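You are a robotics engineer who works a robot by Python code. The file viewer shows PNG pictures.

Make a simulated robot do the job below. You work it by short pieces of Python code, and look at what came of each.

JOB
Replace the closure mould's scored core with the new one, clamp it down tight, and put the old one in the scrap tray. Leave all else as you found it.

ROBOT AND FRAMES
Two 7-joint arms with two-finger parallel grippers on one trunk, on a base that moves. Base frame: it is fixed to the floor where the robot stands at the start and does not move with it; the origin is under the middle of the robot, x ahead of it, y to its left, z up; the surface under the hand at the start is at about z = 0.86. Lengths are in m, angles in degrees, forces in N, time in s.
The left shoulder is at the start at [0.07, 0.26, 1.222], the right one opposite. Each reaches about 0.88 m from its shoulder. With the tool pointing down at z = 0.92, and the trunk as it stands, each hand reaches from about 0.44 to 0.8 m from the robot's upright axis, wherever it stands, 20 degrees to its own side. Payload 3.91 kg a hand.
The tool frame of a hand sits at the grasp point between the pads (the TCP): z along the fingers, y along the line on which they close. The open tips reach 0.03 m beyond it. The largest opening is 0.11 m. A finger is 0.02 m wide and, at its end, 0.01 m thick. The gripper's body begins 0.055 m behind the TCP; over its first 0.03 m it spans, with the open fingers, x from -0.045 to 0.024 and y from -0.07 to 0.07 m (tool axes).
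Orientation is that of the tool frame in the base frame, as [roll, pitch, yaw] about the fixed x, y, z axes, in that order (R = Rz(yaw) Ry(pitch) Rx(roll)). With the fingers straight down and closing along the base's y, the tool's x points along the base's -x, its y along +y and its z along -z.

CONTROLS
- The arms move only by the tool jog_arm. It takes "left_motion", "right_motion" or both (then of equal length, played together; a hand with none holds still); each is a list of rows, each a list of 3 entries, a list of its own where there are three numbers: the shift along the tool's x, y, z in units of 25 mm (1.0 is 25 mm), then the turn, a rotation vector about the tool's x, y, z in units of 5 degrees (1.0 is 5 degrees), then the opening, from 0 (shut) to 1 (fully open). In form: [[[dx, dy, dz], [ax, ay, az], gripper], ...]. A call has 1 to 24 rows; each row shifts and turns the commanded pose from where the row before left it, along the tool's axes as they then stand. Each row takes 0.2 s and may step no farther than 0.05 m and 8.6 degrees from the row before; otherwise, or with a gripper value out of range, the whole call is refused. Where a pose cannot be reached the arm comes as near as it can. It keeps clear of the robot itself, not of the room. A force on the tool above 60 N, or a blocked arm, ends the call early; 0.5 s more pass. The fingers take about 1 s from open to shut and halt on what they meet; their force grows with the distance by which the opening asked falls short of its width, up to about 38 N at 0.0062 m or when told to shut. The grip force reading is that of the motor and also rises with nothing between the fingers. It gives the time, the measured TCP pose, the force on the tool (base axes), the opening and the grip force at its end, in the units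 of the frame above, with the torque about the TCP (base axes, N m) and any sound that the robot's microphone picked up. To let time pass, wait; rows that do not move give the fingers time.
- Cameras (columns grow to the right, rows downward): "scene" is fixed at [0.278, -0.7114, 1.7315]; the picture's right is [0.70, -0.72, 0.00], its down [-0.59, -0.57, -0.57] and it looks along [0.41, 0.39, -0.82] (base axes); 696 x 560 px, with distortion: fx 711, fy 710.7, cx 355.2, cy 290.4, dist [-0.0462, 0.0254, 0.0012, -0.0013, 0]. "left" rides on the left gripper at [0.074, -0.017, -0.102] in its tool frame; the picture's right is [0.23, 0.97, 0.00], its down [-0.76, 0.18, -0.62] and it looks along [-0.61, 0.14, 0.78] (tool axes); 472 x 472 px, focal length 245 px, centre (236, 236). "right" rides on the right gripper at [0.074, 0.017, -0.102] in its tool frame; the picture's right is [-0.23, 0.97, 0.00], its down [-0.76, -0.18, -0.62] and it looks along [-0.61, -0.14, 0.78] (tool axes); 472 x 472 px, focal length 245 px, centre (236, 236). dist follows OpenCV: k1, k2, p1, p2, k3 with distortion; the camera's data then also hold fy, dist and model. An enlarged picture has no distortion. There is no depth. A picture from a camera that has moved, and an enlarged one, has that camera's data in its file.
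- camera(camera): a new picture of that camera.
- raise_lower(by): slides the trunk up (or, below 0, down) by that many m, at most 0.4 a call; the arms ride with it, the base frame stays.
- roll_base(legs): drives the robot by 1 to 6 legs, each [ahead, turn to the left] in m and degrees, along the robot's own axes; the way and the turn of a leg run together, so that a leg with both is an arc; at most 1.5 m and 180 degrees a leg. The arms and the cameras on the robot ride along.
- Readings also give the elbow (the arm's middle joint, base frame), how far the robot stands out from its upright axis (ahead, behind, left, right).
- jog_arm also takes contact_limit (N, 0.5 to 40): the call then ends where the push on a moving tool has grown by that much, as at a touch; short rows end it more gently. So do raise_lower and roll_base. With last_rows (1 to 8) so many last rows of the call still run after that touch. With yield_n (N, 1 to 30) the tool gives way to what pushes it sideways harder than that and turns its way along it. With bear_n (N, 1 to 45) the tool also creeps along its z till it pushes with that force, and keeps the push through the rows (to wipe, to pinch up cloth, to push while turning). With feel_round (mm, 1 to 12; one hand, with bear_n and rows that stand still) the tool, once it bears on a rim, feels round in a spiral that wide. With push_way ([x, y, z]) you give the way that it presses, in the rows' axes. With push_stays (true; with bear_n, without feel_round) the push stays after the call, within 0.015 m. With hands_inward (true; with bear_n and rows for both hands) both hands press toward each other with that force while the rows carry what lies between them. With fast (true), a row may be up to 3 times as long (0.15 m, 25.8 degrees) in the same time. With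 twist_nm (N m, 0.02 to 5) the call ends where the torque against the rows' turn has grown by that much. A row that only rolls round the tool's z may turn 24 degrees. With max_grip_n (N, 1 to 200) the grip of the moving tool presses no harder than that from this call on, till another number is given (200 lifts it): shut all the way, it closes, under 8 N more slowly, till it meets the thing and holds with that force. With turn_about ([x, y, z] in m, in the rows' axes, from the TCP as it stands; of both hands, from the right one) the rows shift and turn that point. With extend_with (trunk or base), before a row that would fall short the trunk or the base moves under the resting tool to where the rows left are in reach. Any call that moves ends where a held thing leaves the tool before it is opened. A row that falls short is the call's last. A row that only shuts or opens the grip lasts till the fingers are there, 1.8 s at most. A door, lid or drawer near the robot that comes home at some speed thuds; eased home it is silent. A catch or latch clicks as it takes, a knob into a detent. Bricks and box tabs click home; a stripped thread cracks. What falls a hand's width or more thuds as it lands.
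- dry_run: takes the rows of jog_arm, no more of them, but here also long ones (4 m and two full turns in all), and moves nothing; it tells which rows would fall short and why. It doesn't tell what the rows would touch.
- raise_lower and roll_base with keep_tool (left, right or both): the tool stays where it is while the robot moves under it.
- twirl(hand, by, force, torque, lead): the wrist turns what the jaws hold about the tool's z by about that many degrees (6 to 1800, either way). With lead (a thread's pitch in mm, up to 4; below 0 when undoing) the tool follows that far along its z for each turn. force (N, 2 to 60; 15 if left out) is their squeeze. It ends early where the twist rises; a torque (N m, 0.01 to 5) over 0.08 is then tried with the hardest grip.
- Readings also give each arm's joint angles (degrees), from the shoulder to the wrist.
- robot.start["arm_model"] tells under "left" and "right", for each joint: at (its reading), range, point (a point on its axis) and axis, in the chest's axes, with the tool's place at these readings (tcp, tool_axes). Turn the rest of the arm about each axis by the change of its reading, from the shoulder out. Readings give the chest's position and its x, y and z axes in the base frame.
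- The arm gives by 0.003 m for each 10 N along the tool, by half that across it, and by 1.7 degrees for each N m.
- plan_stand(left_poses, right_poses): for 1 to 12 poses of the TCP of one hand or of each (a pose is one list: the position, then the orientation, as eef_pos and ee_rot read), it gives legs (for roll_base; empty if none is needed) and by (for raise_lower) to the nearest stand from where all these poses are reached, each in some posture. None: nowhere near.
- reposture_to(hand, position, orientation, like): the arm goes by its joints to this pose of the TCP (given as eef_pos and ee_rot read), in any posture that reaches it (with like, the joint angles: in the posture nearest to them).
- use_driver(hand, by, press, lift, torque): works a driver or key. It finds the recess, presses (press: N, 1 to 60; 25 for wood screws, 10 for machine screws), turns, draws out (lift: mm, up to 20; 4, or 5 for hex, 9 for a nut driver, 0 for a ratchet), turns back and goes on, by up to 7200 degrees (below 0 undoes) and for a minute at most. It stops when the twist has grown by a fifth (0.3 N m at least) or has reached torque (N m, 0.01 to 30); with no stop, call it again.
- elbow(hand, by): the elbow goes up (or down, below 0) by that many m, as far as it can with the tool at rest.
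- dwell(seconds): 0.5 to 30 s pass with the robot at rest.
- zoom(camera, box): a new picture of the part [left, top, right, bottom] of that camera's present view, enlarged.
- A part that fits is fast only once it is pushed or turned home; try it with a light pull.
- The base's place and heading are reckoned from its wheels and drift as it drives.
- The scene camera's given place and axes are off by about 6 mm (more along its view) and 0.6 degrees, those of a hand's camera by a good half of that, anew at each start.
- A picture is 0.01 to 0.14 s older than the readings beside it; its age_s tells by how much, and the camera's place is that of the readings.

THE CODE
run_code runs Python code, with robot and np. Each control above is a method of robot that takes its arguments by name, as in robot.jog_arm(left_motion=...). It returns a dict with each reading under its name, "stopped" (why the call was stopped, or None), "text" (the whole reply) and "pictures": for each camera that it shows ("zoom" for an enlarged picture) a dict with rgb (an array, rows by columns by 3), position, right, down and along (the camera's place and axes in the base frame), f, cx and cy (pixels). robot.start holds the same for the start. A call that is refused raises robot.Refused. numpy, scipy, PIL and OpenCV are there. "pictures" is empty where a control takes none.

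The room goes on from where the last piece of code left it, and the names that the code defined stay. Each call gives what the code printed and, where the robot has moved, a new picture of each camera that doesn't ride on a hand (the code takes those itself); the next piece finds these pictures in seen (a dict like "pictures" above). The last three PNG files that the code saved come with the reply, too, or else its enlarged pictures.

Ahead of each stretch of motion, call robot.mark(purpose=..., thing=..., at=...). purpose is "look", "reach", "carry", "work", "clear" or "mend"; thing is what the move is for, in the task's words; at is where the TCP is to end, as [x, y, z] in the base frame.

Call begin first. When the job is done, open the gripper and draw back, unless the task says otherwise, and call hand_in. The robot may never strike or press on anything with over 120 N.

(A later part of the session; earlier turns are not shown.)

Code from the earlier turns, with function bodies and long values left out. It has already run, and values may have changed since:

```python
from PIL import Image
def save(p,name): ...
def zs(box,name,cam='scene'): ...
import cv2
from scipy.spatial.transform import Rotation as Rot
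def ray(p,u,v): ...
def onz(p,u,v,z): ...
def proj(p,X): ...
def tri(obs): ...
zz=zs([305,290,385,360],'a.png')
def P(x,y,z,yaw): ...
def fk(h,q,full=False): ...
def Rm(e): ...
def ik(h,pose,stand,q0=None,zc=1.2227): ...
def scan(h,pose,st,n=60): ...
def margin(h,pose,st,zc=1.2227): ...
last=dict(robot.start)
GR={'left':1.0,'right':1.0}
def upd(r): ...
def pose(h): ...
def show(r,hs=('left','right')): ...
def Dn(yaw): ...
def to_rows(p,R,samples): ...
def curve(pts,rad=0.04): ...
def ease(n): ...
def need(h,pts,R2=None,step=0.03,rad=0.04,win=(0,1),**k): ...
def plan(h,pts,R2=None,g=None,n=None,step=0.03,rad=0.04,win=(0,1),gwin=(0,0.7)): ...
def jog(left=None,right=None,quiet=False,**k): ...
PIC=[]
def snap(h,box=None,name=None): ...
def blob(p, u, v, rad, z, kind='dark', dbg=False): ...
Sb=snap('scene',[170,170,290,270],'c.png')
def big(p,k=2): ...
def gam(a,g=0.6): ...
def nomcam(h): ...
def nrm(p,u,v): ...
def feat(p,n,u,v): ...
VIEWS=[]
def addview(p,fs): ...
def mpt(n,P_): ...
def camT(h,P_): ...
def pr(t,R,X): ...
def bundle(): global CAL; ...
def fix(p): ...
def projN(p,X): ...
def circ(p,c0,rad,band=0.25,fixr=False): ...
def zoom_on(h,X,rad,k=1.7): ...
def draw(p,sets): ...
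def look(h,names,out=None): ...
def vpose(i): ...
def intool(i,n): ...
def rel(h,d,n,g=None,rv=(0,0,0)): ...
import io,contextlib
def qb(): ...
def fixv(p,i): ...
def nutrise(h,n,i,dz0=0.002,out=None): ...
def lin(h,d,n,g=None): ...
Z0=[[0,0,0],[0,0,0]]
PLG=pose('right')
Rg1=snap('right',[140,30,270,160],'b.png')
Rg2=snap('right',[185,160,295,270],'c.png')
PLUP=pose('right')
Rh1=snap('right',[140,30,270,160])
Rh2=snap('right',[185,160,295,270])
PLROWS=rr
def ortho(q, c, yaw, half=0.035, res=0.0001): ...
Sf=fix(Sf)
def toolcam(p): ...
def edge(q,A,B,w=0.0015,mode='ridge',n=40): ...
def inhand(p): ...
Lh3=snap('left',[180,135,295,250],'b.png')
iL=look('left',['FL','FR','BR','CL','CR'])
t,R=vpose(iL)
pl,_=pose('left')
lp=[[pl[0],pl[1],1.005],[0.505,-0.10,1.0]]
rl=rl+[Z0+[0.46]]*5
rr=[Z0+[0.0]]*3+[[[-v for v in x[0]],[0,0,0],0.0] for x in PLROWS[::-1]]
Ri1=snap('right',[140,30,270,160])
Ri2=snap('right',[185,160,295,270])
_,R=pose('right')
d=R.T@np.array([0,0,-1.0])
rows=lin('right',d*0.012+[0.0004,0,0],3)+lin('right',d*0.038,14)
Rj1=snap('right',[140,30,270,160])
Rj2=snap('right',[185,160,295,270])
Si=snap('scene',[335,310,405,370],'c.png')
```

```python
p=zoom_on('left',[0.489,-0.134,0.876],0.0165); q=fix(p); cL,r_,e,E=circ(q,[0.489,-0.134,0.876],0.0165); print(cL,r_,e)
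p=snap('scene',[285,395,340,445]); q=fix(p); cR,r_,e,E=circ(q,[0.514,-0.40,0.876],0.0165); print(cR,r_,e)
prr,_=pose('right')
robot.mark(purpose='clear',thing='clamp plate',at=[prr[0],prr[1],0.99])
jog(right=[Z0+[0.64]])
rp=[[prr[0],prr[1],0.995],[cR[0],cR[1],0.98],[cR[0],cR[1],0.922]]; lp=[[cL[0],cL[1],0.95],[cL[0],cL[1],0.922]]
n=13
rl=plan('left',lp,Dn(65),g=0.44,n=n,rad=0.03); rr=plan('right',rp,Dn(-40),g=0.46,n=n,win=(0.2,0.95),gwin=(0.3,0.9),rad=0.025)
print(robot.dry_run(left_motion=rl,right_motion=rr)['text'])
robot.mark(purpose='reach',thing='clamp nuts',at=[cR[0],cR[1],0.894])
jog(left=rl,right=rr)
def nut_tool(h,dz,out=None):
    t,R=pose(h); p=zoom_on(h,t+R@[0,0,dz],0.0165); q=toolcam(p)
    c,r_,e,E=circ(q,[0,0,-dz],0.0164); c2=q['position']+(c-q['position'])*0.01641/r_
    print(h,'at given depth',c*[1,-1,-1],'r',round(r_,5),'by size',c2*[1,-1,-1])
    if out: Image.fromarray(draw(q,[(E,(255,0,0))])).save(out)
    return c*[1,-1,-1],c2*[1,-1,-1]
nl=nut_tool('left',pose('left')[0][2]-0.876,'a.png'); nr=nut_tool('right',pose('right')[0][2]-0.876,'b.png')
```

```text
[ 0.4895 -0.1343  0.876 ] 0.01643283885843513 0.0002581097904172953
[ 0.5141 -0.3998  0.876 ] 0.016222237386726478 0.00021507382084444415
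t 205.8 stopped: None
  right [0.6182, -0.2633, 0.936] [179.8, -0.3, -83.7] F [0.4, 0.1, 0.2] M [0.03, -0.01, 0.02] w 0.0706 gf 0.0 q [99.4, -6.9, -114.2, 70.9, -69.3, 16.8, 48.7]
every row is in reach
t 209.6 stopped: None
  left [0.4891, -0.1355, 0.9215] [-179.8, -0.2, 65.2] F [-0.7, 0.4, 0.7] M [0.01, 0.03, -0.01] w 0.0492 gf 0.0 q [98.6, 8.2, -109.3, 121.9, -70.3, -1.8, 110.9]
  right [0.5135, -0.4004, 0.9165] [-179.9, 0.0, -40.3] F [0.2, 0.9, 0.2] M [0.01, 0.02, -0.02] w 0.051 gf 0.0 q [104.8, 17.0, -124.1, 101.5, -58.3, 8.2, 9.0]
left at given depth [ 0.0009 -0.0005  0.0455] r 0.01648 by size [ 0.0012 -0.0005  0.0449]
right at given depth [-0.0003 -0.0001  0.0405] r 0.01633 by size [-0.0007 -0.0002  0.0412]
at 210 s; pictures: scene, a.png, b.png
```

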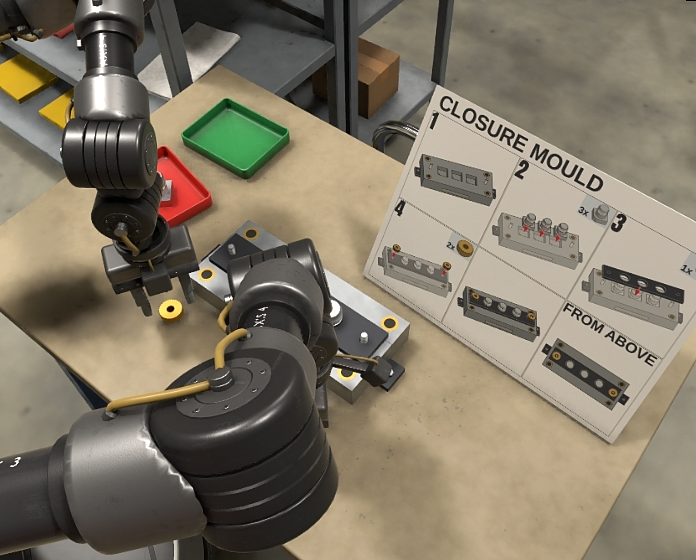

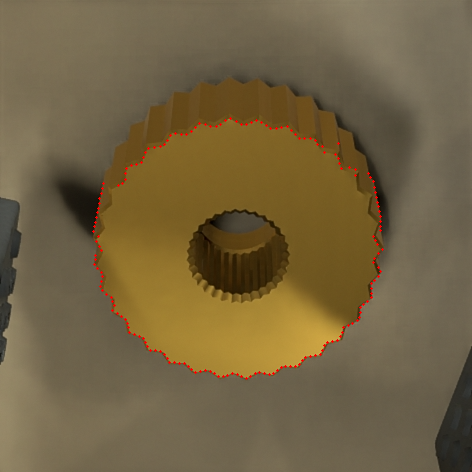

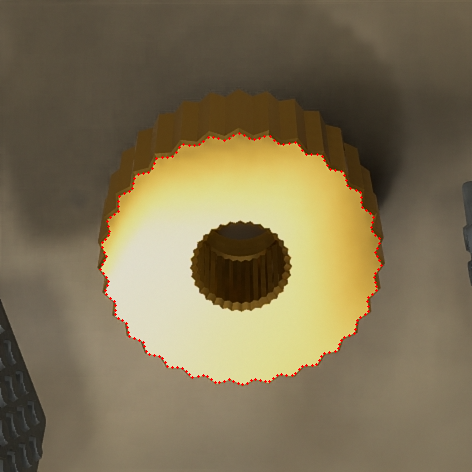

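```python
jog(left=rel('left',[0.0010,-0.0005,0.028],5,0.39),right=rel('right',[-0.0005,-0.0001,0.0236],5,0.39))
nl=nut_tool('left',0.0172); nr=nut_tool('right',0.0172)
if max(np.abs(nl[1][:2]).max(),np.abs(nr[1][:2]).max())<0.0016:
    jog(left=[Z0+[0.0]]*2,right=[Z0+[0.0]]*2)
nl=nut_tool('left',0.0172,'a.png'); nr=nut_tool('right',0.0172,'b.png')
# stud top height from the earlier picture
q=fix(Si); o,d=ray(q,293,234); X=mpt('NR',CAL); t_=((X-o)[:2]@d[:2])/(d[:2]@d[:2]); print('stud top',o+t_*d,X)
```

```text
t 211.2 stopped: None
  left [0.4905, -0.1331, 0.8936] [-179.7, -0.2, 65.2] F [0.0, 0.2, -0.6] M [0.0, -0.02, 0.01] w 0.0424 gf 0.1 q [95.2, 8.0, -111.3, 120.1, -69.7, -5.3, 109.1]
  right [0.5146, -0.3992, 0.8933] [-179.9, 0.1, -40.3] F [0.4, -0.3, -0.5] M [0.01, 0.03, 0.0] w 0.0436 gf 0.0 q [102.0, 16.5, -124.9, 100.0, -57.3, 6.2, 8.1]
left at given depth [ 0.0003 -0.0004  0.0172] r 0.0165 by size [ 0.0007 -0.0005  0.0165]
right at given depth [-0.0002 -0.0001  0.0172] r 0.01637 by size [-0.0004 -0.0001  0.0175]
t 212.2 stopped: None
  left [0.4907, -0.1332, 0.8936] [-179.8, -0.2, 65.2] F [-1.1, 0.1, 0.3] M [0.0, 0.0, -0.01] w 0.0329 gf 37.8 q [95.2, 8.0, -111.3, 120.0, -69.7, -5.3, 109.0]
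  right [0.5142, -0.3988, 0.8933] [-179.9, 0.1, -40.3] F [-0.3, 0.4, 0.5] M [-0.02, -0.05, -0.02] w 0.0329 gf 38.3 q [102.0, 16.5, -124.8, 100.1, -57.3, 6.2, 8.3]
left at given depth [ 0.0003 -0.0001  0.0172] r 0.01657 by size [ 0.001  -0.0002  0.0161]
right at given depth [-0.0003 -0.0003  0.0172] r 0.01646 by size [-0.0001 -0.0003  0.0169]
stud top [ 0.6311 -0.382   0.9269] [ 0.631  -0.3819  0.9311]
at 212 s; pictures: scene, a.png, b.png
```

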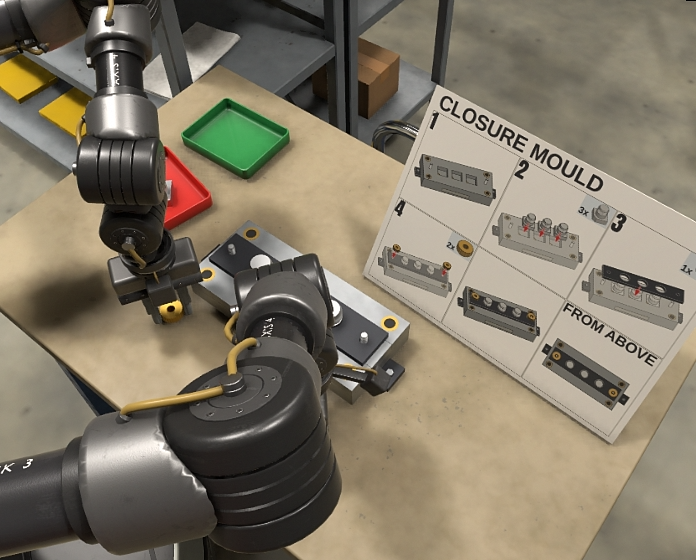

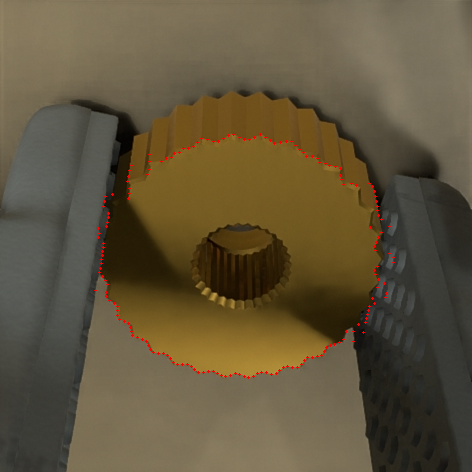

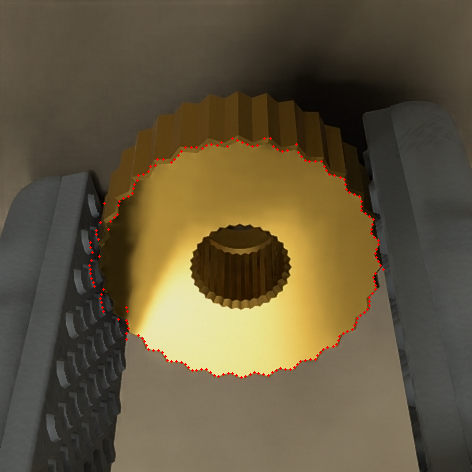

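```python
NL=mpt('NL',CAL); NR=mpt('NR',CAL)
pl,_=pose('left'); prr,_=pose('right')
lp=[[pl[0],pl[1],0.985],[NL[0],NL[1],0.99],[NL[0],NL[1],0.968]]; rp=[[prr[0],prr[1],0.985],[NR[0],NR[1],0.99],[NR[0],NR[1],0.968]]
n=12
rl=plan('left',lp,Dn(96.6),n=n,win=(0.2,0.9),rad=0.035); rr=plan('right',rp,Dn(6.6),n=n,win=(0.2,0.9),rad=0.035)
print(robot.dry_run(left_motion=rl,right_motion=rr)['text'])
robot.mark(purpose='carry',thing='clamp nuts',at=[NL[0],NL[1],0.954])
jog(left=rl,right=rr)
a=snap('left'); b=snap('right'); Image.fromarray(np.hstack([a['rgb'],b['rgb']])).save('a.png')
iL=look('left',['FL','BL'],'b.png'); iR=look('right',['BR','FR','CR','CM'],'c.png'); VIEWS[iR]['obs'].pop(); qb()
for i,n in ((iL,'NL'),(iR,'NR')):
    t,R=vpose(i); print(intool(i,n),t,Rot.from_matrix(R).as_euler('xyz',degrees=True))
```

```text
every row is in reach
t 215.1 stopped: None
  left [0.6016, -0.1444, 0.9695] [-179.8, 0.5, 96.6] F [-0.7, 0.5, -0.7] M [0.02, 0.03, -0.03] w 0.0329 gf 37.9 q [105.8, 14.9, -112.3, 105.4, -68.2, 9.9, 119.8]
  right [0.6292, -0.383, 0.9685] [179.9, -0.3, 6.6] F [-1.0, -1.3, -0.4] M [-0.02, 0.03, 0.01] w 0.0329 gf 38.2 q [106.9, 1.8, -126.8, 70.6, -60.3, 27.2, -49.8]
FL [ 0.5547 -0.1427  0.9035] 0.00806 1e-05
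BL [ 0.6492 -0.1317  0.9035] 0.00804 1e-05
BR [ 0.6778 -0.3846  0.9035] 0.00798 1e-05
FR [ 0.5844 -0.3954  0.9035] 0.00794 4e-05
CR [ 0.6235 -0.324   0.9352] 0.01404 1e-05
CM [ 0.6164 -0.2622  0.9352] 0.01404 3e-05
[0.0001 0.0012 0.0368] [ 0.6023 -0.1433  0.9681] [-179.8366    0.4677   96.5663]
[ 0.001  -0.0009  0.0372] [ 0.6299 -0.3829  0.9684] [179.9156  -0.2996   6.6054]
at 215 s; pictures: scene, a.png, b.png, c.png
```

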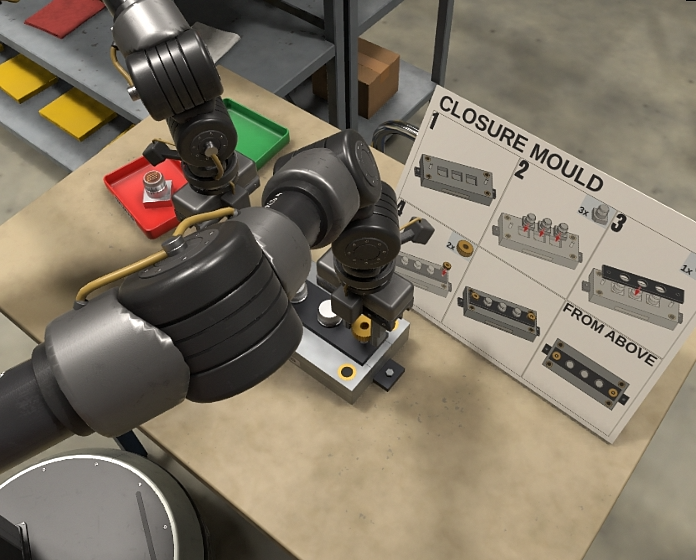

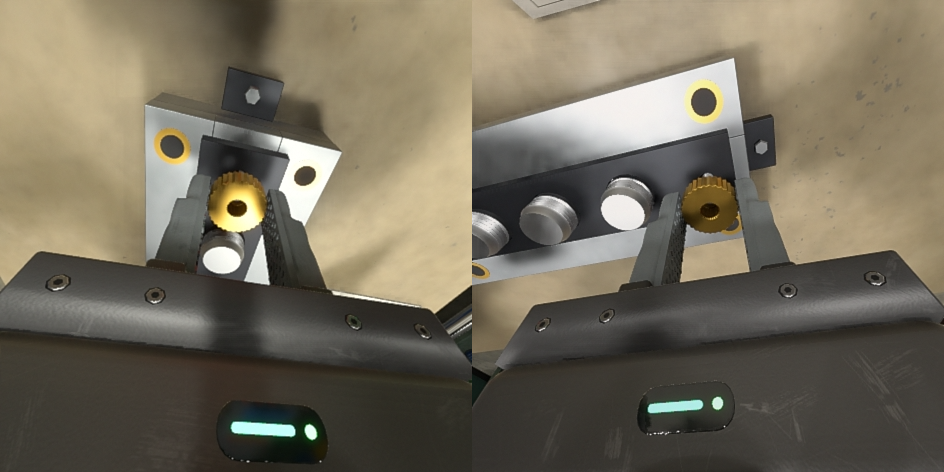

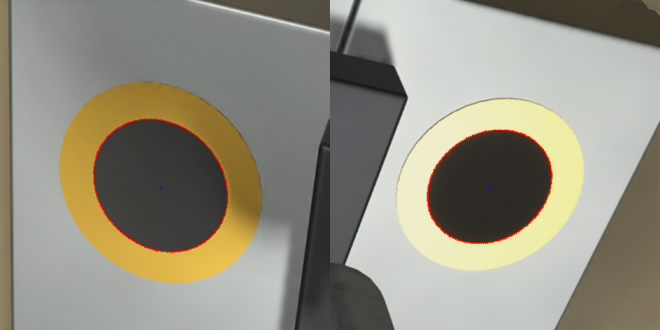

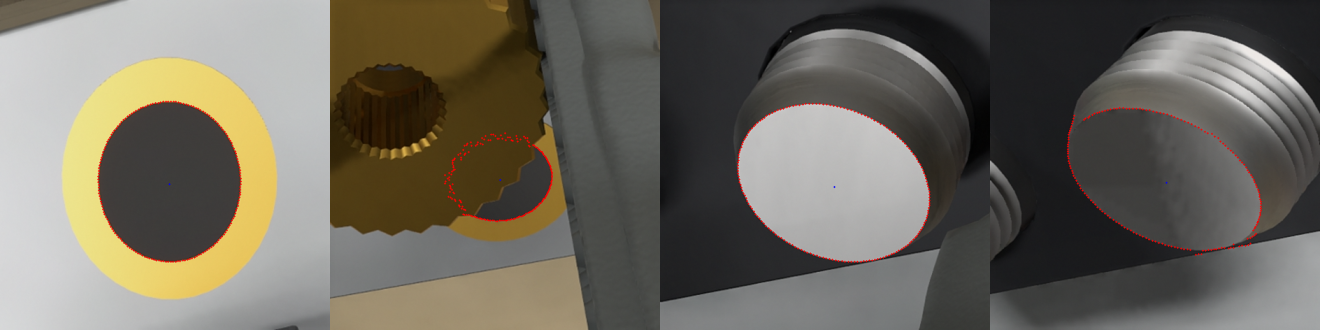

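```python
def corr(i,n,off,z,yaw):
    t,R=vpose(i); R2=Dn(yaw); X=mpt(n,CAL); tgt=np.array([X[0],X[1],z])-R2@np.array([off[0],off[1],0])
    return R.T@(tgt-t),np.degrees(Rot.from_matrix(R.T@R2).as_rotvec())
dl,rvl=corr(iL,'NL',(0.0005,-0.0001),0.964,96.6); dr,rvr=corr(iR,'NR',(-0.0003,-0.0002),0.964,6.6); print(dl,rvl,dr,rvr)
jog(left=rel('left',dl*[.8,.8,1],4,None,rvl*0.8),right=rel('right',dr*[.8,.8,1],4,None,rvr*0.8))
def both():
    global iL,iR
    with contextlib.redirect_stdout(io.StringIO()):
        iL=look('left',['FL','BL','CL']); iR=look('right',['BR','FR','CR'])
    qb()
    for i,n in ((iL,'NL'),(iR,'NR')):
        t,R=vpose(i); print(n,intool(i,n),t,Rot.from_matrix(R).as_euler('xyz',degrees=True))
both()
el=intool(iL,'NL')[:2]-[0.0005,-0.0001]; er=intool(iR,'NR')[:2]-[-0.0003,-0.0002]
if max(np.linalg.norm(el),np.linalg.norm(er))<0.0012:
    jog(left=lin('left',[*(el*0.7),0.001],1)+lin('left',[0,0,0.012],10),contact_limit=6)
    robot.mark(purpose='carry',thing='right clamp nut',at=[NR[0],NR[1],0.954])
    jog(right=lin('right',[*(er*0.7),0.001],1)+lin('right',[0,0,0.012],10),contact_limit=6)
    both()
snap('left',[150,110,330,290],'a.png'); snap('right',[150,110,330,290],'b.png');
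```

```text
[-0.0006  0.0012  0.0041] [-0.1635  0.4677 -0.0344] [ 0.0015 -0.0007  0.0045] [ 0.0844 -0.2996  0.0052]
t 216.3 stopped: None
  left [0.603, -0.144, 0.9627] [179.9, -0.4, 96.4] F [0.3, 0.2, -0.7] M [0.02, 0.04, 0.02] w 0.0329 gf 38.5 q [105.4, 14.3, -112.7, 104.3, -68.4, 10.1, 119.2]
  right [0.6315, -0.3818, 0.9631] [179.6, 0.3, 7.0] F [-0.3, -0.3, -1.4] M [0.0, 0.03, 0.05] w 0.0329 gf 38.2 q [106.4, 1.1, -127.3, 69.9, -60.3, 27.4, -50.3]
NL [ 0.0002 -0.0007  0.0326] [ 0.604  -0.1437  0.9638] [179.8809  -0.3916  96.4911]
NR [0.0002 0.0003 0.0322] [ 0.6308 -0.3815  0.9634] [179.6518   0.3044   7.077 ]
t 219.1 stopped: stopped in row 11 (left hand): the force on the tool changed by as much as was asked; the commanded pose now lies on the row's line, as far along as the tool got
  left [0.6046, -0.1442, 0.9552] [179.9, -0.4, 96.4] F [-0.1, 0.1, 0.4] M [0.05, 0.03, 0.0] w 0.0329 gf 38.1 q [104.3, 14.2, -113.0, 104.0, -68.1, 9.0, 119.1]
t 221.4 stopped: None
  right [0.6301, -0.3819, 0.9541] [179.7, 0.1, 7.0] F [-0.7, 0.3, 4.4] M [0.02, 0.07, -0.03] w 0.0329 gf 37.6 q [105.3, 1.0, -127.6, 69.3, -59.8, 26.8, -50.5]
NL [ 0.0003 -0.      0.0234] [ 0.6035 -0.1438  0.9547] [179.9433  -0.4016  96.4491]
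NR [ 0.0003 -0.0001  0.0224] [ 0.6307 -0.382   0.9537] [179.7136   0.1031   7.0323]
at 221 s; pictures: scene, a.png, b.png
```

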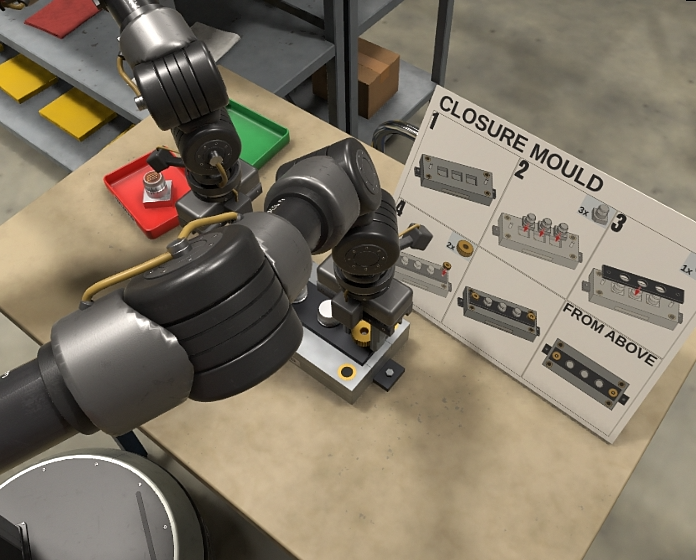

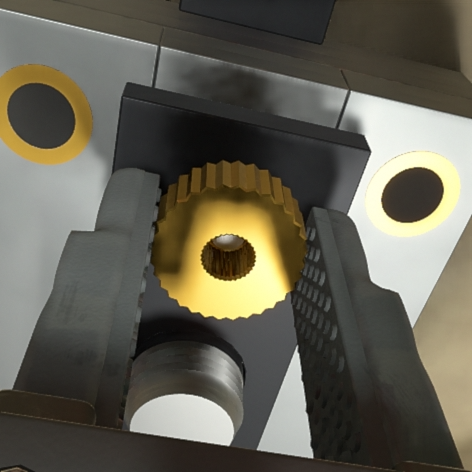

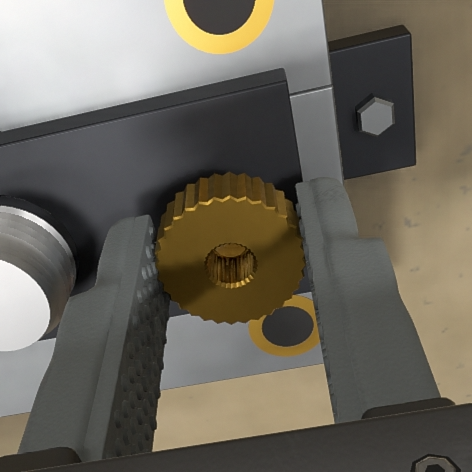

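```python
robot.mark(purpose='work',thing='right clamp nut',at=[NR[0],NR[1],0.948])
r=upd(robot.twirl(hand='right',by=540,force=20,lead=1.5)); show(r); print(r['text'].split('chest axes')[1])
p=snap('right',None,'a.png')
def visible(h):
    p=fix(snap(h)); return {n:proj(p,mpt(n,CAL)).round() for n in ('FL','BL','FR','BR','CL','CR','CM')}
print(visible('right'))
```

```text
t 240.8 stopped: None
  left [0.6046, -0.1442, 0.9552] [179.9, -0.4, 96.4] F [-1.0, 0.7, 1.1] M [0.01, -0.01, -0.05] w 0.0329 gf 38.2 q [104.3, 14.2, -113.0, 104.0, -68.1, 9.0, 119.0]
  right [0.631, -0.3816, 0.9523] [-179.7, -0.5, -172.7] F [-0.1, 0.4, 0.0] M [0.01, -0.02, 0.0] w 0.0514 gf 0.0 q [93.2, 3.9, -99.0, 58.5, -84.8, 7.3, 113.5]
: [[0.9149, -0.4038, 0.0], [0.4038, 0.9149, 0.0], [0.0, 0.0, 1.0]]
fingers rolled: 540.0
strokes: 4
{'FL': array([778., -20.]), 'BL': array([619., 178.]), 'FR': array([207., 116.]), 'BR': array([240., 240.]), 'CL': array([607., 145.]), 'CR': array([340., 192.]), 'CM': array([464., 170.])}
at 241 s; pictures: scene, a.png
```

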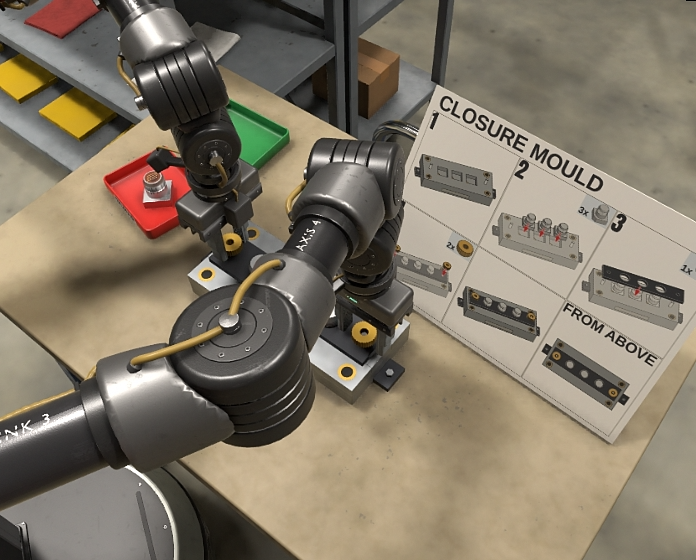

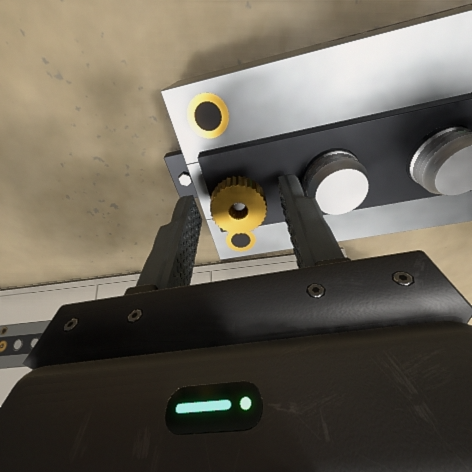

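```python
def rise_scene(n,p=None,dz0=0.003,out=None):
    X=mpt(n,CAL)
    if p is None:
        u,v=proj(Sf,X); p=snap('scene',[int(u-35),int(v-28),int(u+35),int(v+28)])
    p['cam']='scene'; q=fix(p)
    c,r,e,E=circ(q,X+[0,0,dz0],0.0164); o=q['position']; d=c-o; t=((X-o)[:2]@d[:2])/(d[:2]@d[:2]); Y=o+t*d
    print(n,'rise',Y-X,'r',round(r*t,5))
    if out: Image.fromarray(draw(q,[(E,(255,0,0))])).save(out)
rise_scene('NR',zz,0); rise_scene('NL',Sb,0)
rise_scene('NR',None,0.004,'a.png'); rise_scene('NL',None,0.006,'b.png')
iR=look('right',['FR','BR','CR']); qb(); print(intool(iR,'NR')); nutrise('right','NR',iR,0.004,'c.png');
```

```text
NR rise [-0.      0.      0.0002] r 0.01623
NL rise [ 0.0001 -0.0001  0.0001] r 0.01633
NR rise [-0.      0.      0.0039] r 0.01619
NL rise [ 0.0001 -0.      0.0059] r 0.01647
FR [ 0.5854 -0.3949  0.9038] 0.00796 1e-05
BR [ 0.6788 -0.3841  0.9038] 0.00795 1e-05
CR [ 0.6246 -0.3236  0.9355] 0.01401 1e-05
[-0.0003  0.0002  0.0207]
nut rise [-0.     -0.0002  0.0035] r 0.016528544571168344
at 241 s; pictures: a.png, b.png, c.png
```

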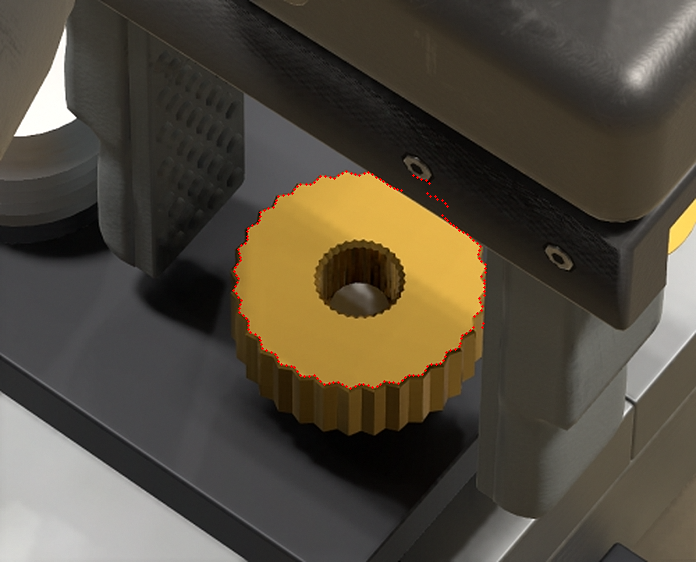

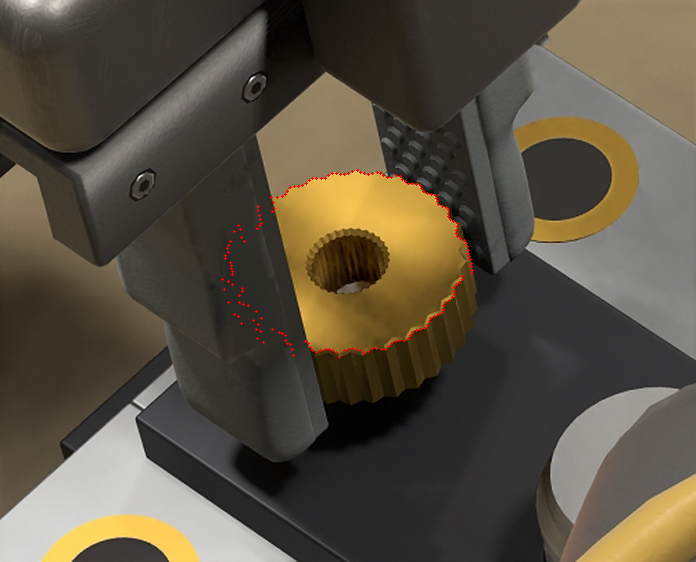

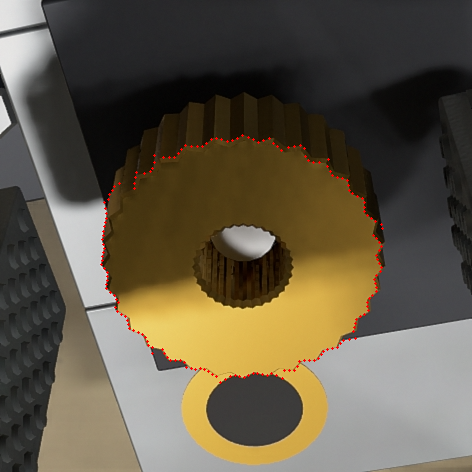

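```python
robot.mark(purpose='work',thing='left clamp nut',at=[NL[0],NL[1],0.948])
r=upd(robot.twirl(hand='left',by=1700,force=20,torque=1.0,lead=1.5)); show(r); print(r['text'].split('chest axes')[1])
snap('left',None,'a.png'); rise_scene('NL',None,0.0003,'b.png')
```

```text
t 300.6 stopped: it turns too hard, or the strokes slip, at about 0.96 N m
  left [0.6034, -0.145, 0.9476] [179.9, 0.4, -119.0] F [0.7, 0.0, -0.4] M [0.01, -0.02, -0.01] w 0.0514 gf 0.0 q [96.5, 15.9, -102.1, 102.3, -79.0, 4.0, -99.1]
  right [0.631, -0.3816, 0.9519] [-179.8, -0.5, -172.7] F [-0.6, -0.3, -0.3] M [0.03, 0.01, 0.01] w 0.0514 gf 0.1 q [93.2, 3.9, -99.0, 58.5, -84.8, 7.3, 113.5]
: [[0.9149, -0.4038, -0.0003], [0.4038, 0.9149, 0.0], [0.0003, -0.0001, 1.0]]
fingers rolled: 1461.0
strokes: 10
stopped: it turns too hard, or the strokes slip, at about 0.96 N m
NL rise [ 0.0001 -0.     -0.0002] r 0.01644
at 301 s; pictures: scene, a.png, b.png
```

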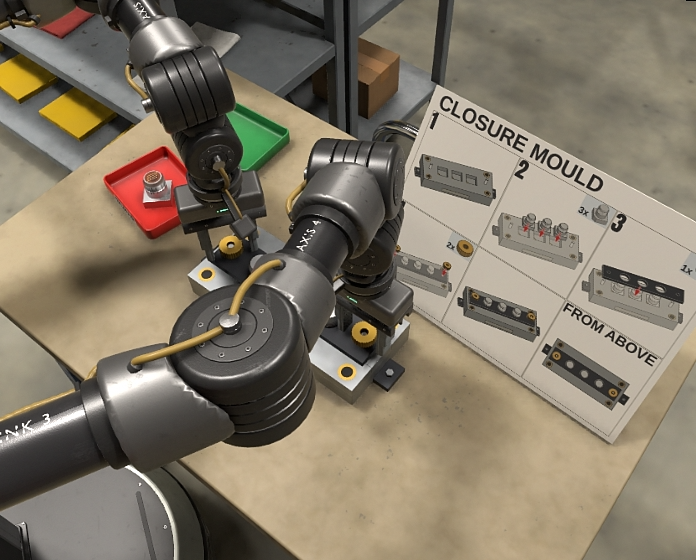

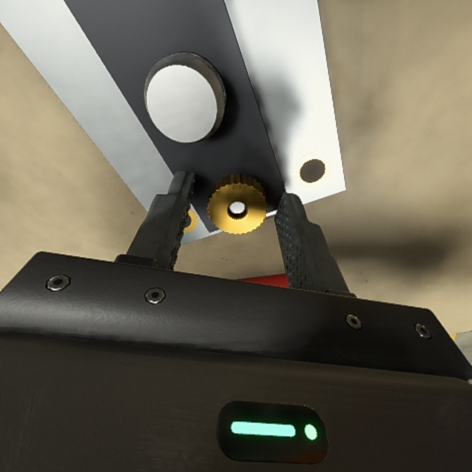

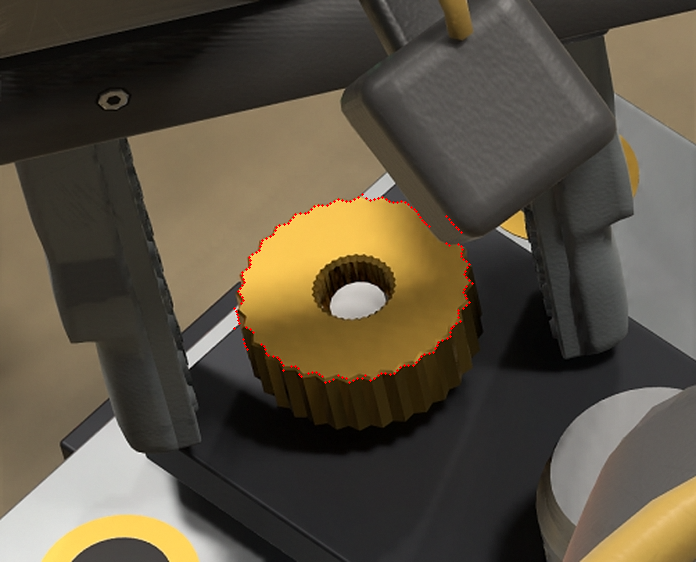

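```python
robot.mark(purpose='work',thing='right clamp nut',at=[NR[0],NR[1],0.948])
r=upd(robot.twirl(hand='right',by=1200,force=20,torque=1.0,lead=1.5)); show(r); print(r['text'].split('chest axes')[1])
snap('right',None,'a.png'); rise_scene('NR',None,0.0003,'b.png'); rise_scene('NL',None,0.0003,'c.png')
```

```text
t 359.9 stopped: None
  left [0.6033, -0.1448, 0.9477] [179.9, 0.4, -119.0] F [0.0, -0.9, -0.7] M [0.01, 0.0, -0.02] w 0.0514 gf 0.1 q [96.5, 15.9, -102.1, 102.3, -79.0, 4.0, -99.1]
  right [0.6307, -0.3826, 0.9468] [179.9, 0.5, 67.8] F [-0.4, 0.9, 0.2] M [0.01, -0.04, -0.01] w 0.0513 gf 0.1 q [109.8, -2.6, -141.1, 73.0, -43.9, 32.6, -101.5]
: [[0.9149, -0.4038, -0.0001], [0.4038, 0.9149, -0.0001], [0.0002, 0.0, 1.0]]
fingers rolled: 1200.0
strokes: 10
NR rise [-0.      0.      0.0002] r 0.01619
NL rise [-0.0016  0.0009 -0.0005] r 0.01768
at 360 s; pictures: scene, a.png, b.png, c.png
```

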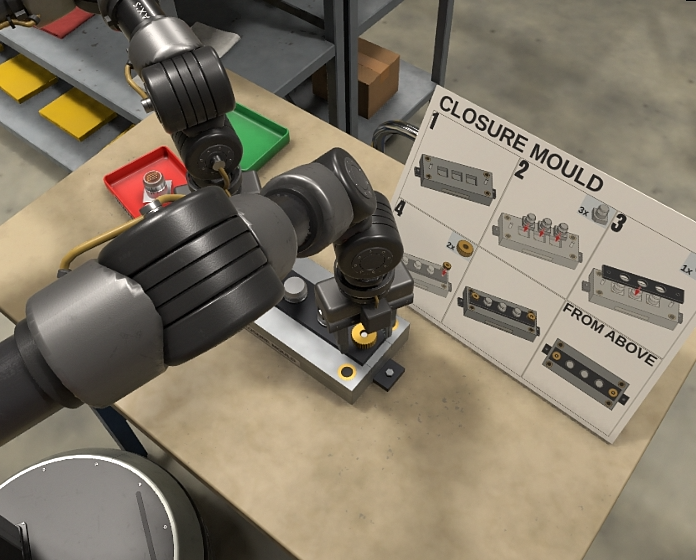

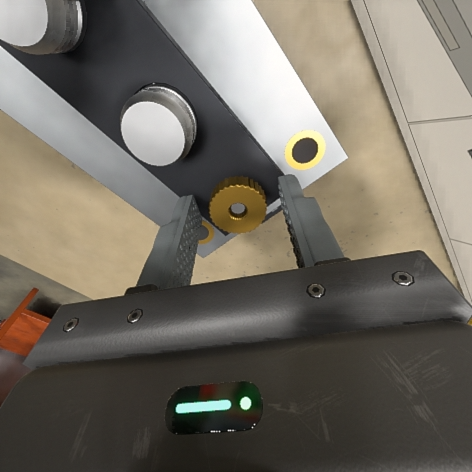

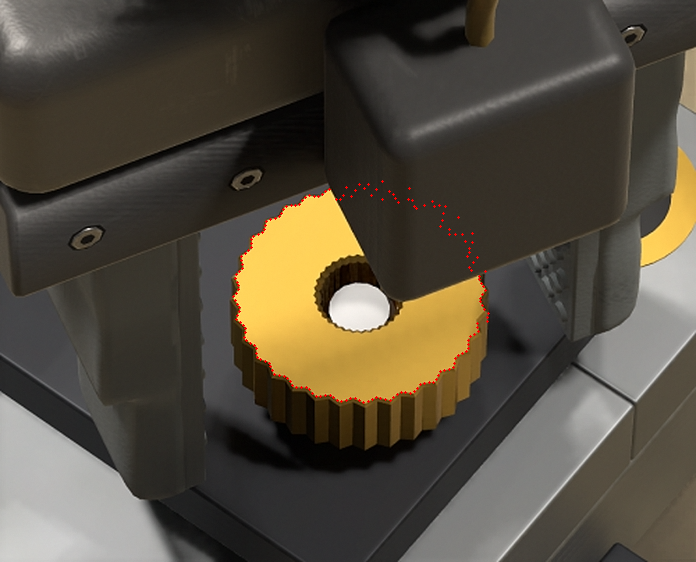

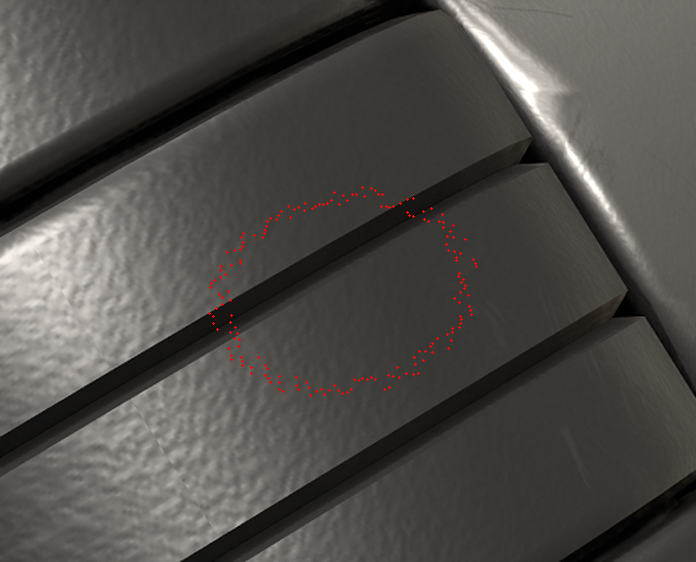

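```python
u,v=proj(Sf,mpt('NR',CAL)); BX=[int(u-35),int(v-28),int(u+35),int(v+28)]
B0=snap('scene',BX)
GR['right']=0.467; GR['left']=0.467
jog(right=[Z0+[0.0]]*2,max_grip_n=200)
r=jog(right=[[[0,0,0],[0,0,0.5],0.0]]*16,twist_nm=0.9); print(r['text'].split('chest axes')[1])
B1=snap('scene',BX); Image.fromarray(np.hstack([B0['rgb'][150:480,200:520],B1['rgb'][150:480,200:520]])).save('a.png'); snap('right',[150,110,330,290],'b.png');
```

```text
t 360.9 stopped: None
  right [0.6314, -0.3818, 0.9477] [179.9, 0.4, 67.8] F [0.2, 1.2, 0.6] M [-0.09, -0.31, -0.1] w 0.033 gf 38.1 q [109.9, -2.6, -141.1, 73.1, -44.0, 32.6, -101.4]
t 365.6 stopped: None
  right [0.6313, -0.3827, 0.948] [179.8, 0.4, 28.3] F [-0.9, 0.1, 0.9] M [0.04, -0.01, 0.31] w 0.0324 gf 37.7 q [102.9, 1.8, -123.4, 67.5, -64.2, 24.2, -74.8]
: [[0.9149, -0.4037, -0.0002], [0.4037, 0.9149, 0.0], [0.0002, -0.0001, 1.0]]
at 366 s; pictures: scene, a.png, b.png
```

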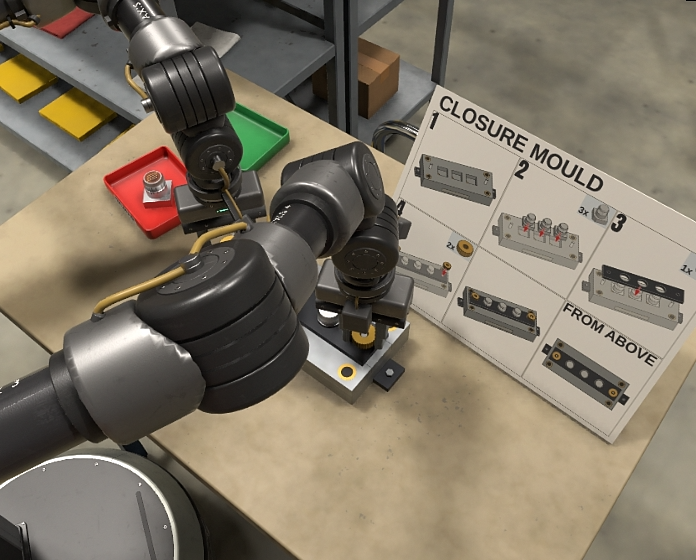

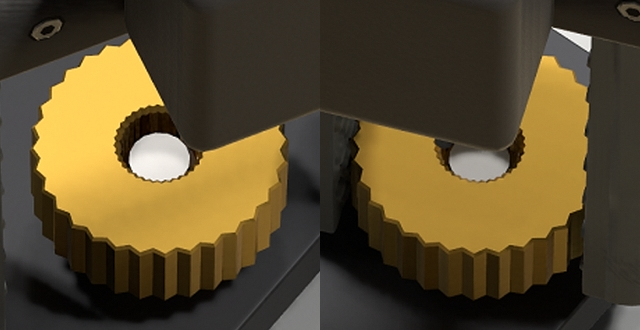

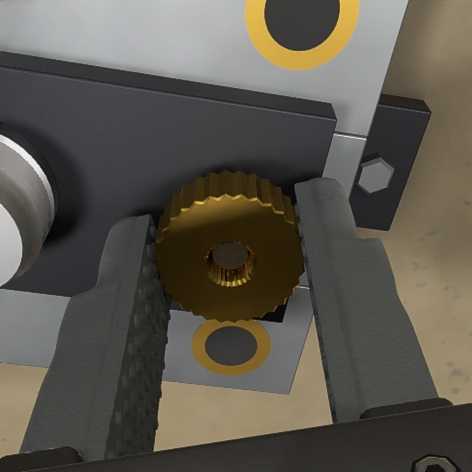

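```python
r=jog(right=[[[0,0,0],[0,0,0.5],0.0]]*24,twist_nm=0.62); print(r['text'].split('chest axes')[1])
B2=snap('scene',BX); Image.fromarray(np.hstack([b['rgb'][150:480,200:520] for b in (B0,B1,B2)])).save('a.png'); snap('right',[150,110,330,290],'b.png');
```

```text
t 371.4 stopped: None
  right [0.6309, -0.381, 0.9478] [179.7, 0.1, -32.0] F [-1.6, 1.9, 0.8] M [0.19, -0.09, 0.21] w 0.0324 gf 37.8 q [99.6, 3.1, -115.4, 65.0, -71.4, 19.1, -19.0]
: [[0.9149, -0.4037, -0.0001], [0.4037, 0.9149, -0.0004], [0.0003, 0.0003, 1.0]]
at 371 s; pictures: scene, a.png, b.png
```

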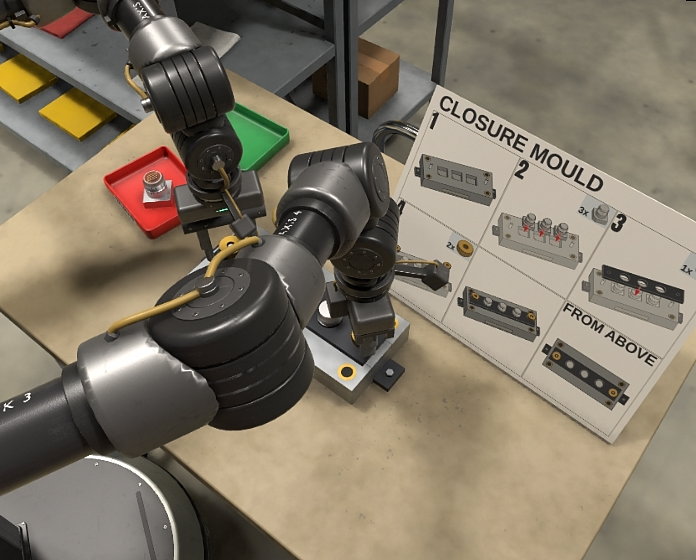

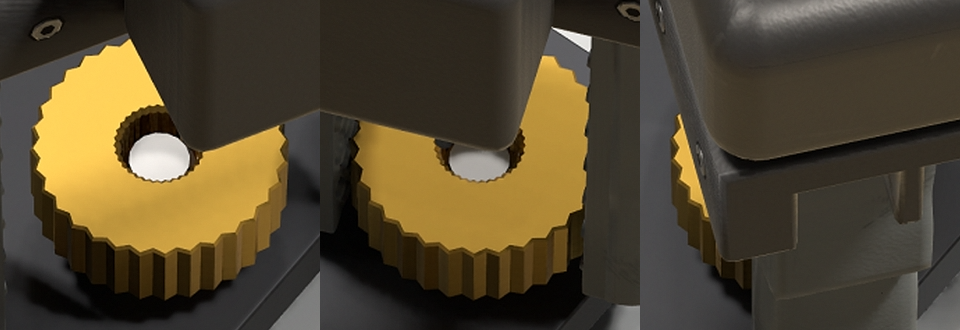

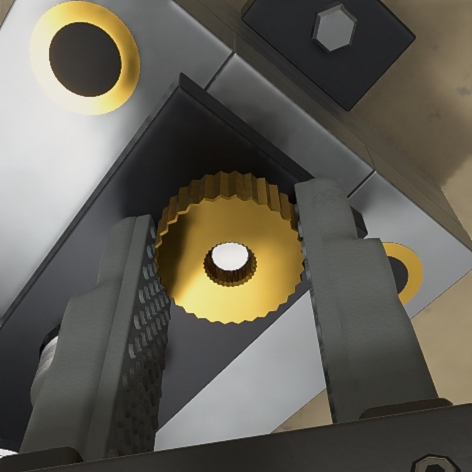

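```python
print([k for k in last.keys() if k not in robot.start])
def knurl(p,n,dz=0.0):
    q=fix(p); X=mpt(n,CAL)+[0,0,dz]; c,r,e,E=circ(q,X,0.0164)
    a=np.arctan2(E[:,1]-c[1],E[:,0]-c[0]); rr=np.linalg.norm(E[:,:2]-c[:2],axis=1)-r; ok=np.abs(rr)<0.0007
    A={N:(rr[ok]*np.exp(1j*N*a[ok])).mean() for N in range(24,36)}; N=max(A,key=lambda k:abs(A[k]))
    return N,round(abs(A[N])*1000,3),round(np.degrees(np.angle(A[N]))/N%(360/N),2),c.round(4),round(r,5)
for nm,p in (('orig',zz),('B0',B0),('B1',B1),('B2',B2)): print(nm,knurl(p,'NR'))
RP=[p for p in PIC if p['cam']=='right'][-3:]
for p in RP: print(round(Rot.from_matrix(p['R']).as_euler('xyz',degrees=True)[2],1),knurl(p,'NR'))
ims=[cv2.resize(np.ascontiguousarray(b['rgb'][240:450,215:330]),None,fx=3,fy=3,interpolation=cv2.INTER_CUBIC) for b in (B0,B1,B2)]
Image.fromarray(np.hstack(ims)).save('a.png')
```

```text
["left joints allow a turn about the tool's z of", "right joints allow a turn about the tool's z of", 'left_mean force', 'right_mean force', 'fingers rolled', 'strokes', 'stopped in row 10 (left hand)', 'stopped in row 10 (right hand)', 'stopped in row 7 (left hand)', 'stopped in row 11 (left hand)']
orig (32, np.float64(0.157), np.float64(6.57), array([ 0.631 , -0.3818,  0.9313]), np.float64(0.01623))
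B0 (32, np.float64(0.12), np.float64(1.75), array([ 0.631 , -0.3818,  0.9313]), np.float64(0.01619))
B1 (32, np.float64(0.123), np.float64(8.47), array([ 0.6309, -0.3817,  0.9313]), np.float64(0.01614))
B2 (26, np.float64(0.075), np.float64(1.28), array([ 0.6353, -0.382 ,  0.9313]), np.float64(0.01842))
67.8 (27, np.float64(0.046), np.float64(11.14), array([ 0.6313, -0.382 ,  0.9313]), np.float64(0.01661))
28.3 (32, np.float64(0.072), np.float64(7.54), array([ 0.6317, -0.3823,  0.9313]), np.float64(0.01662))
-32.0 (32, np.float64(0.117), np.float64(7.11), array([ 0.6313, -0.3812,  0.9313]), np.float64(0.01634))
at 371 s; pictures: a.png
```

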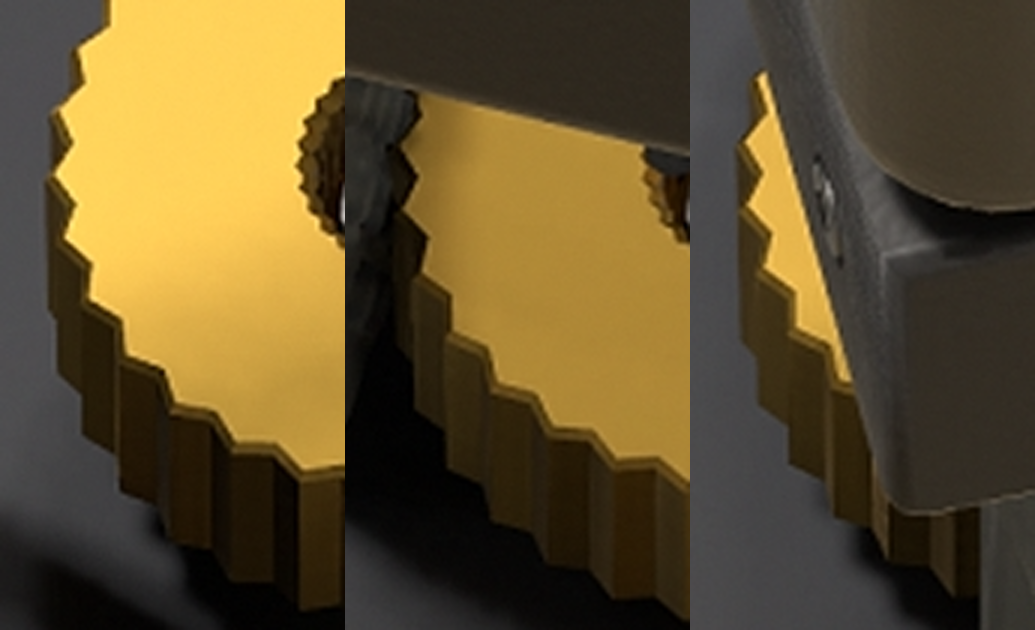

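```python
def ph():
    p=zoom_on('right',mpt('NR',CAL),0.0165); return knurl(p,'NR'),p
print(ph()[0])
r=jog(right=[[[0,0,0],[0,0,0.14],0.0]]*8,twist_nm=0.4); print(r['text'])
k,p=ph(); print(k)
B3=snap('scene',BX)
ims=[cv2.resize(np.ascontiguousarray(b['rgb'][240:450,215:330]),None,fx=3,fy=3,interpolation=cv2.INTER_CUBIC) for b in (B1,B2,B3)]
Image.fromarray(np.hstack(ims)).save('a.png'); save(p,'b.png')
```

```text
(32, np.float64(0.149), np.float64(7.23), array([ 0.6313, -0.3811,  0.9313]), np.float64(0.01639))
t 374.6 stopped: stopped in row 8 (right hand): the torque grew by the amount asked; the commanded pose is now the measured one
  right [0.6309, -0.381, 0.9479] [180.0, 0.0, -36.4] F [0.3, 3.8, 0.3] M [-0.07, -0.11, 0.09] w 0.0322 gf 38.1 q [99.2, 3.5, -114.3, 65.1, -72.1, 18.1, -14.9]
time_s: 374.6
left_eef_pos: [0.6032, -0.1448, 0.9477]
left_ee_rot: [180.0, 0.3, -119.0]
left_ft_force: [0.2, -0.2, 0.1]
left_moment: [-0.02, -0.01, -0.01]
left_grip_width: 0.0514
left_finger_force: 0.2
left_joint angles: [96.6, 15.9, -102.1, 102.3, -79.1, 4.1, -99.1]
left_elbow: [0.642, 0.0821, 1.2562]
right_eef_pos: [0.6309, -0.381, 0.9479]
right_ee_rot: [180.0, 0.0, -36.4]
right_ft_force: [0.3, 3.8, 0.3]
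right_moment: [-0.07, -0.11, 0.09]
right_grip_width: 0.0322
right_finger_force: 38.1
right_joint angles: [99.2, 3.5, -114.3, 65.1, -72.1, 18.1, -14.9]
right_elbow: [0.4083, -0.4572, 1.2709]
right joints allow a turn about the tool's z of: [190.0, -180.0]
trunk travel left (down, up): [-0.731, 0.209]
robot x, y, heading: [0.107, -0.042, -23.9]
stands out: [0.711, 0.284, 0.397, 0.335]
chest position: [0.1067, -0.0458, 1.221]
chest axes: [[0.9148, -0.4039, -0.0001], [0.4039, 0.9148, -0.0001], [0.0002, 0.0001, 1.0]]
stopped in row 8 (right hand): the torque grew by the amount asked; the commanded pose is now the measured one
(32, np.float64(0.119), np.float64(6.77), array([ 0.6314, -0.381 ,  0.9313]), np.float64(0.01643))
at 375 s; pictures: scene, a.png, b.png
```

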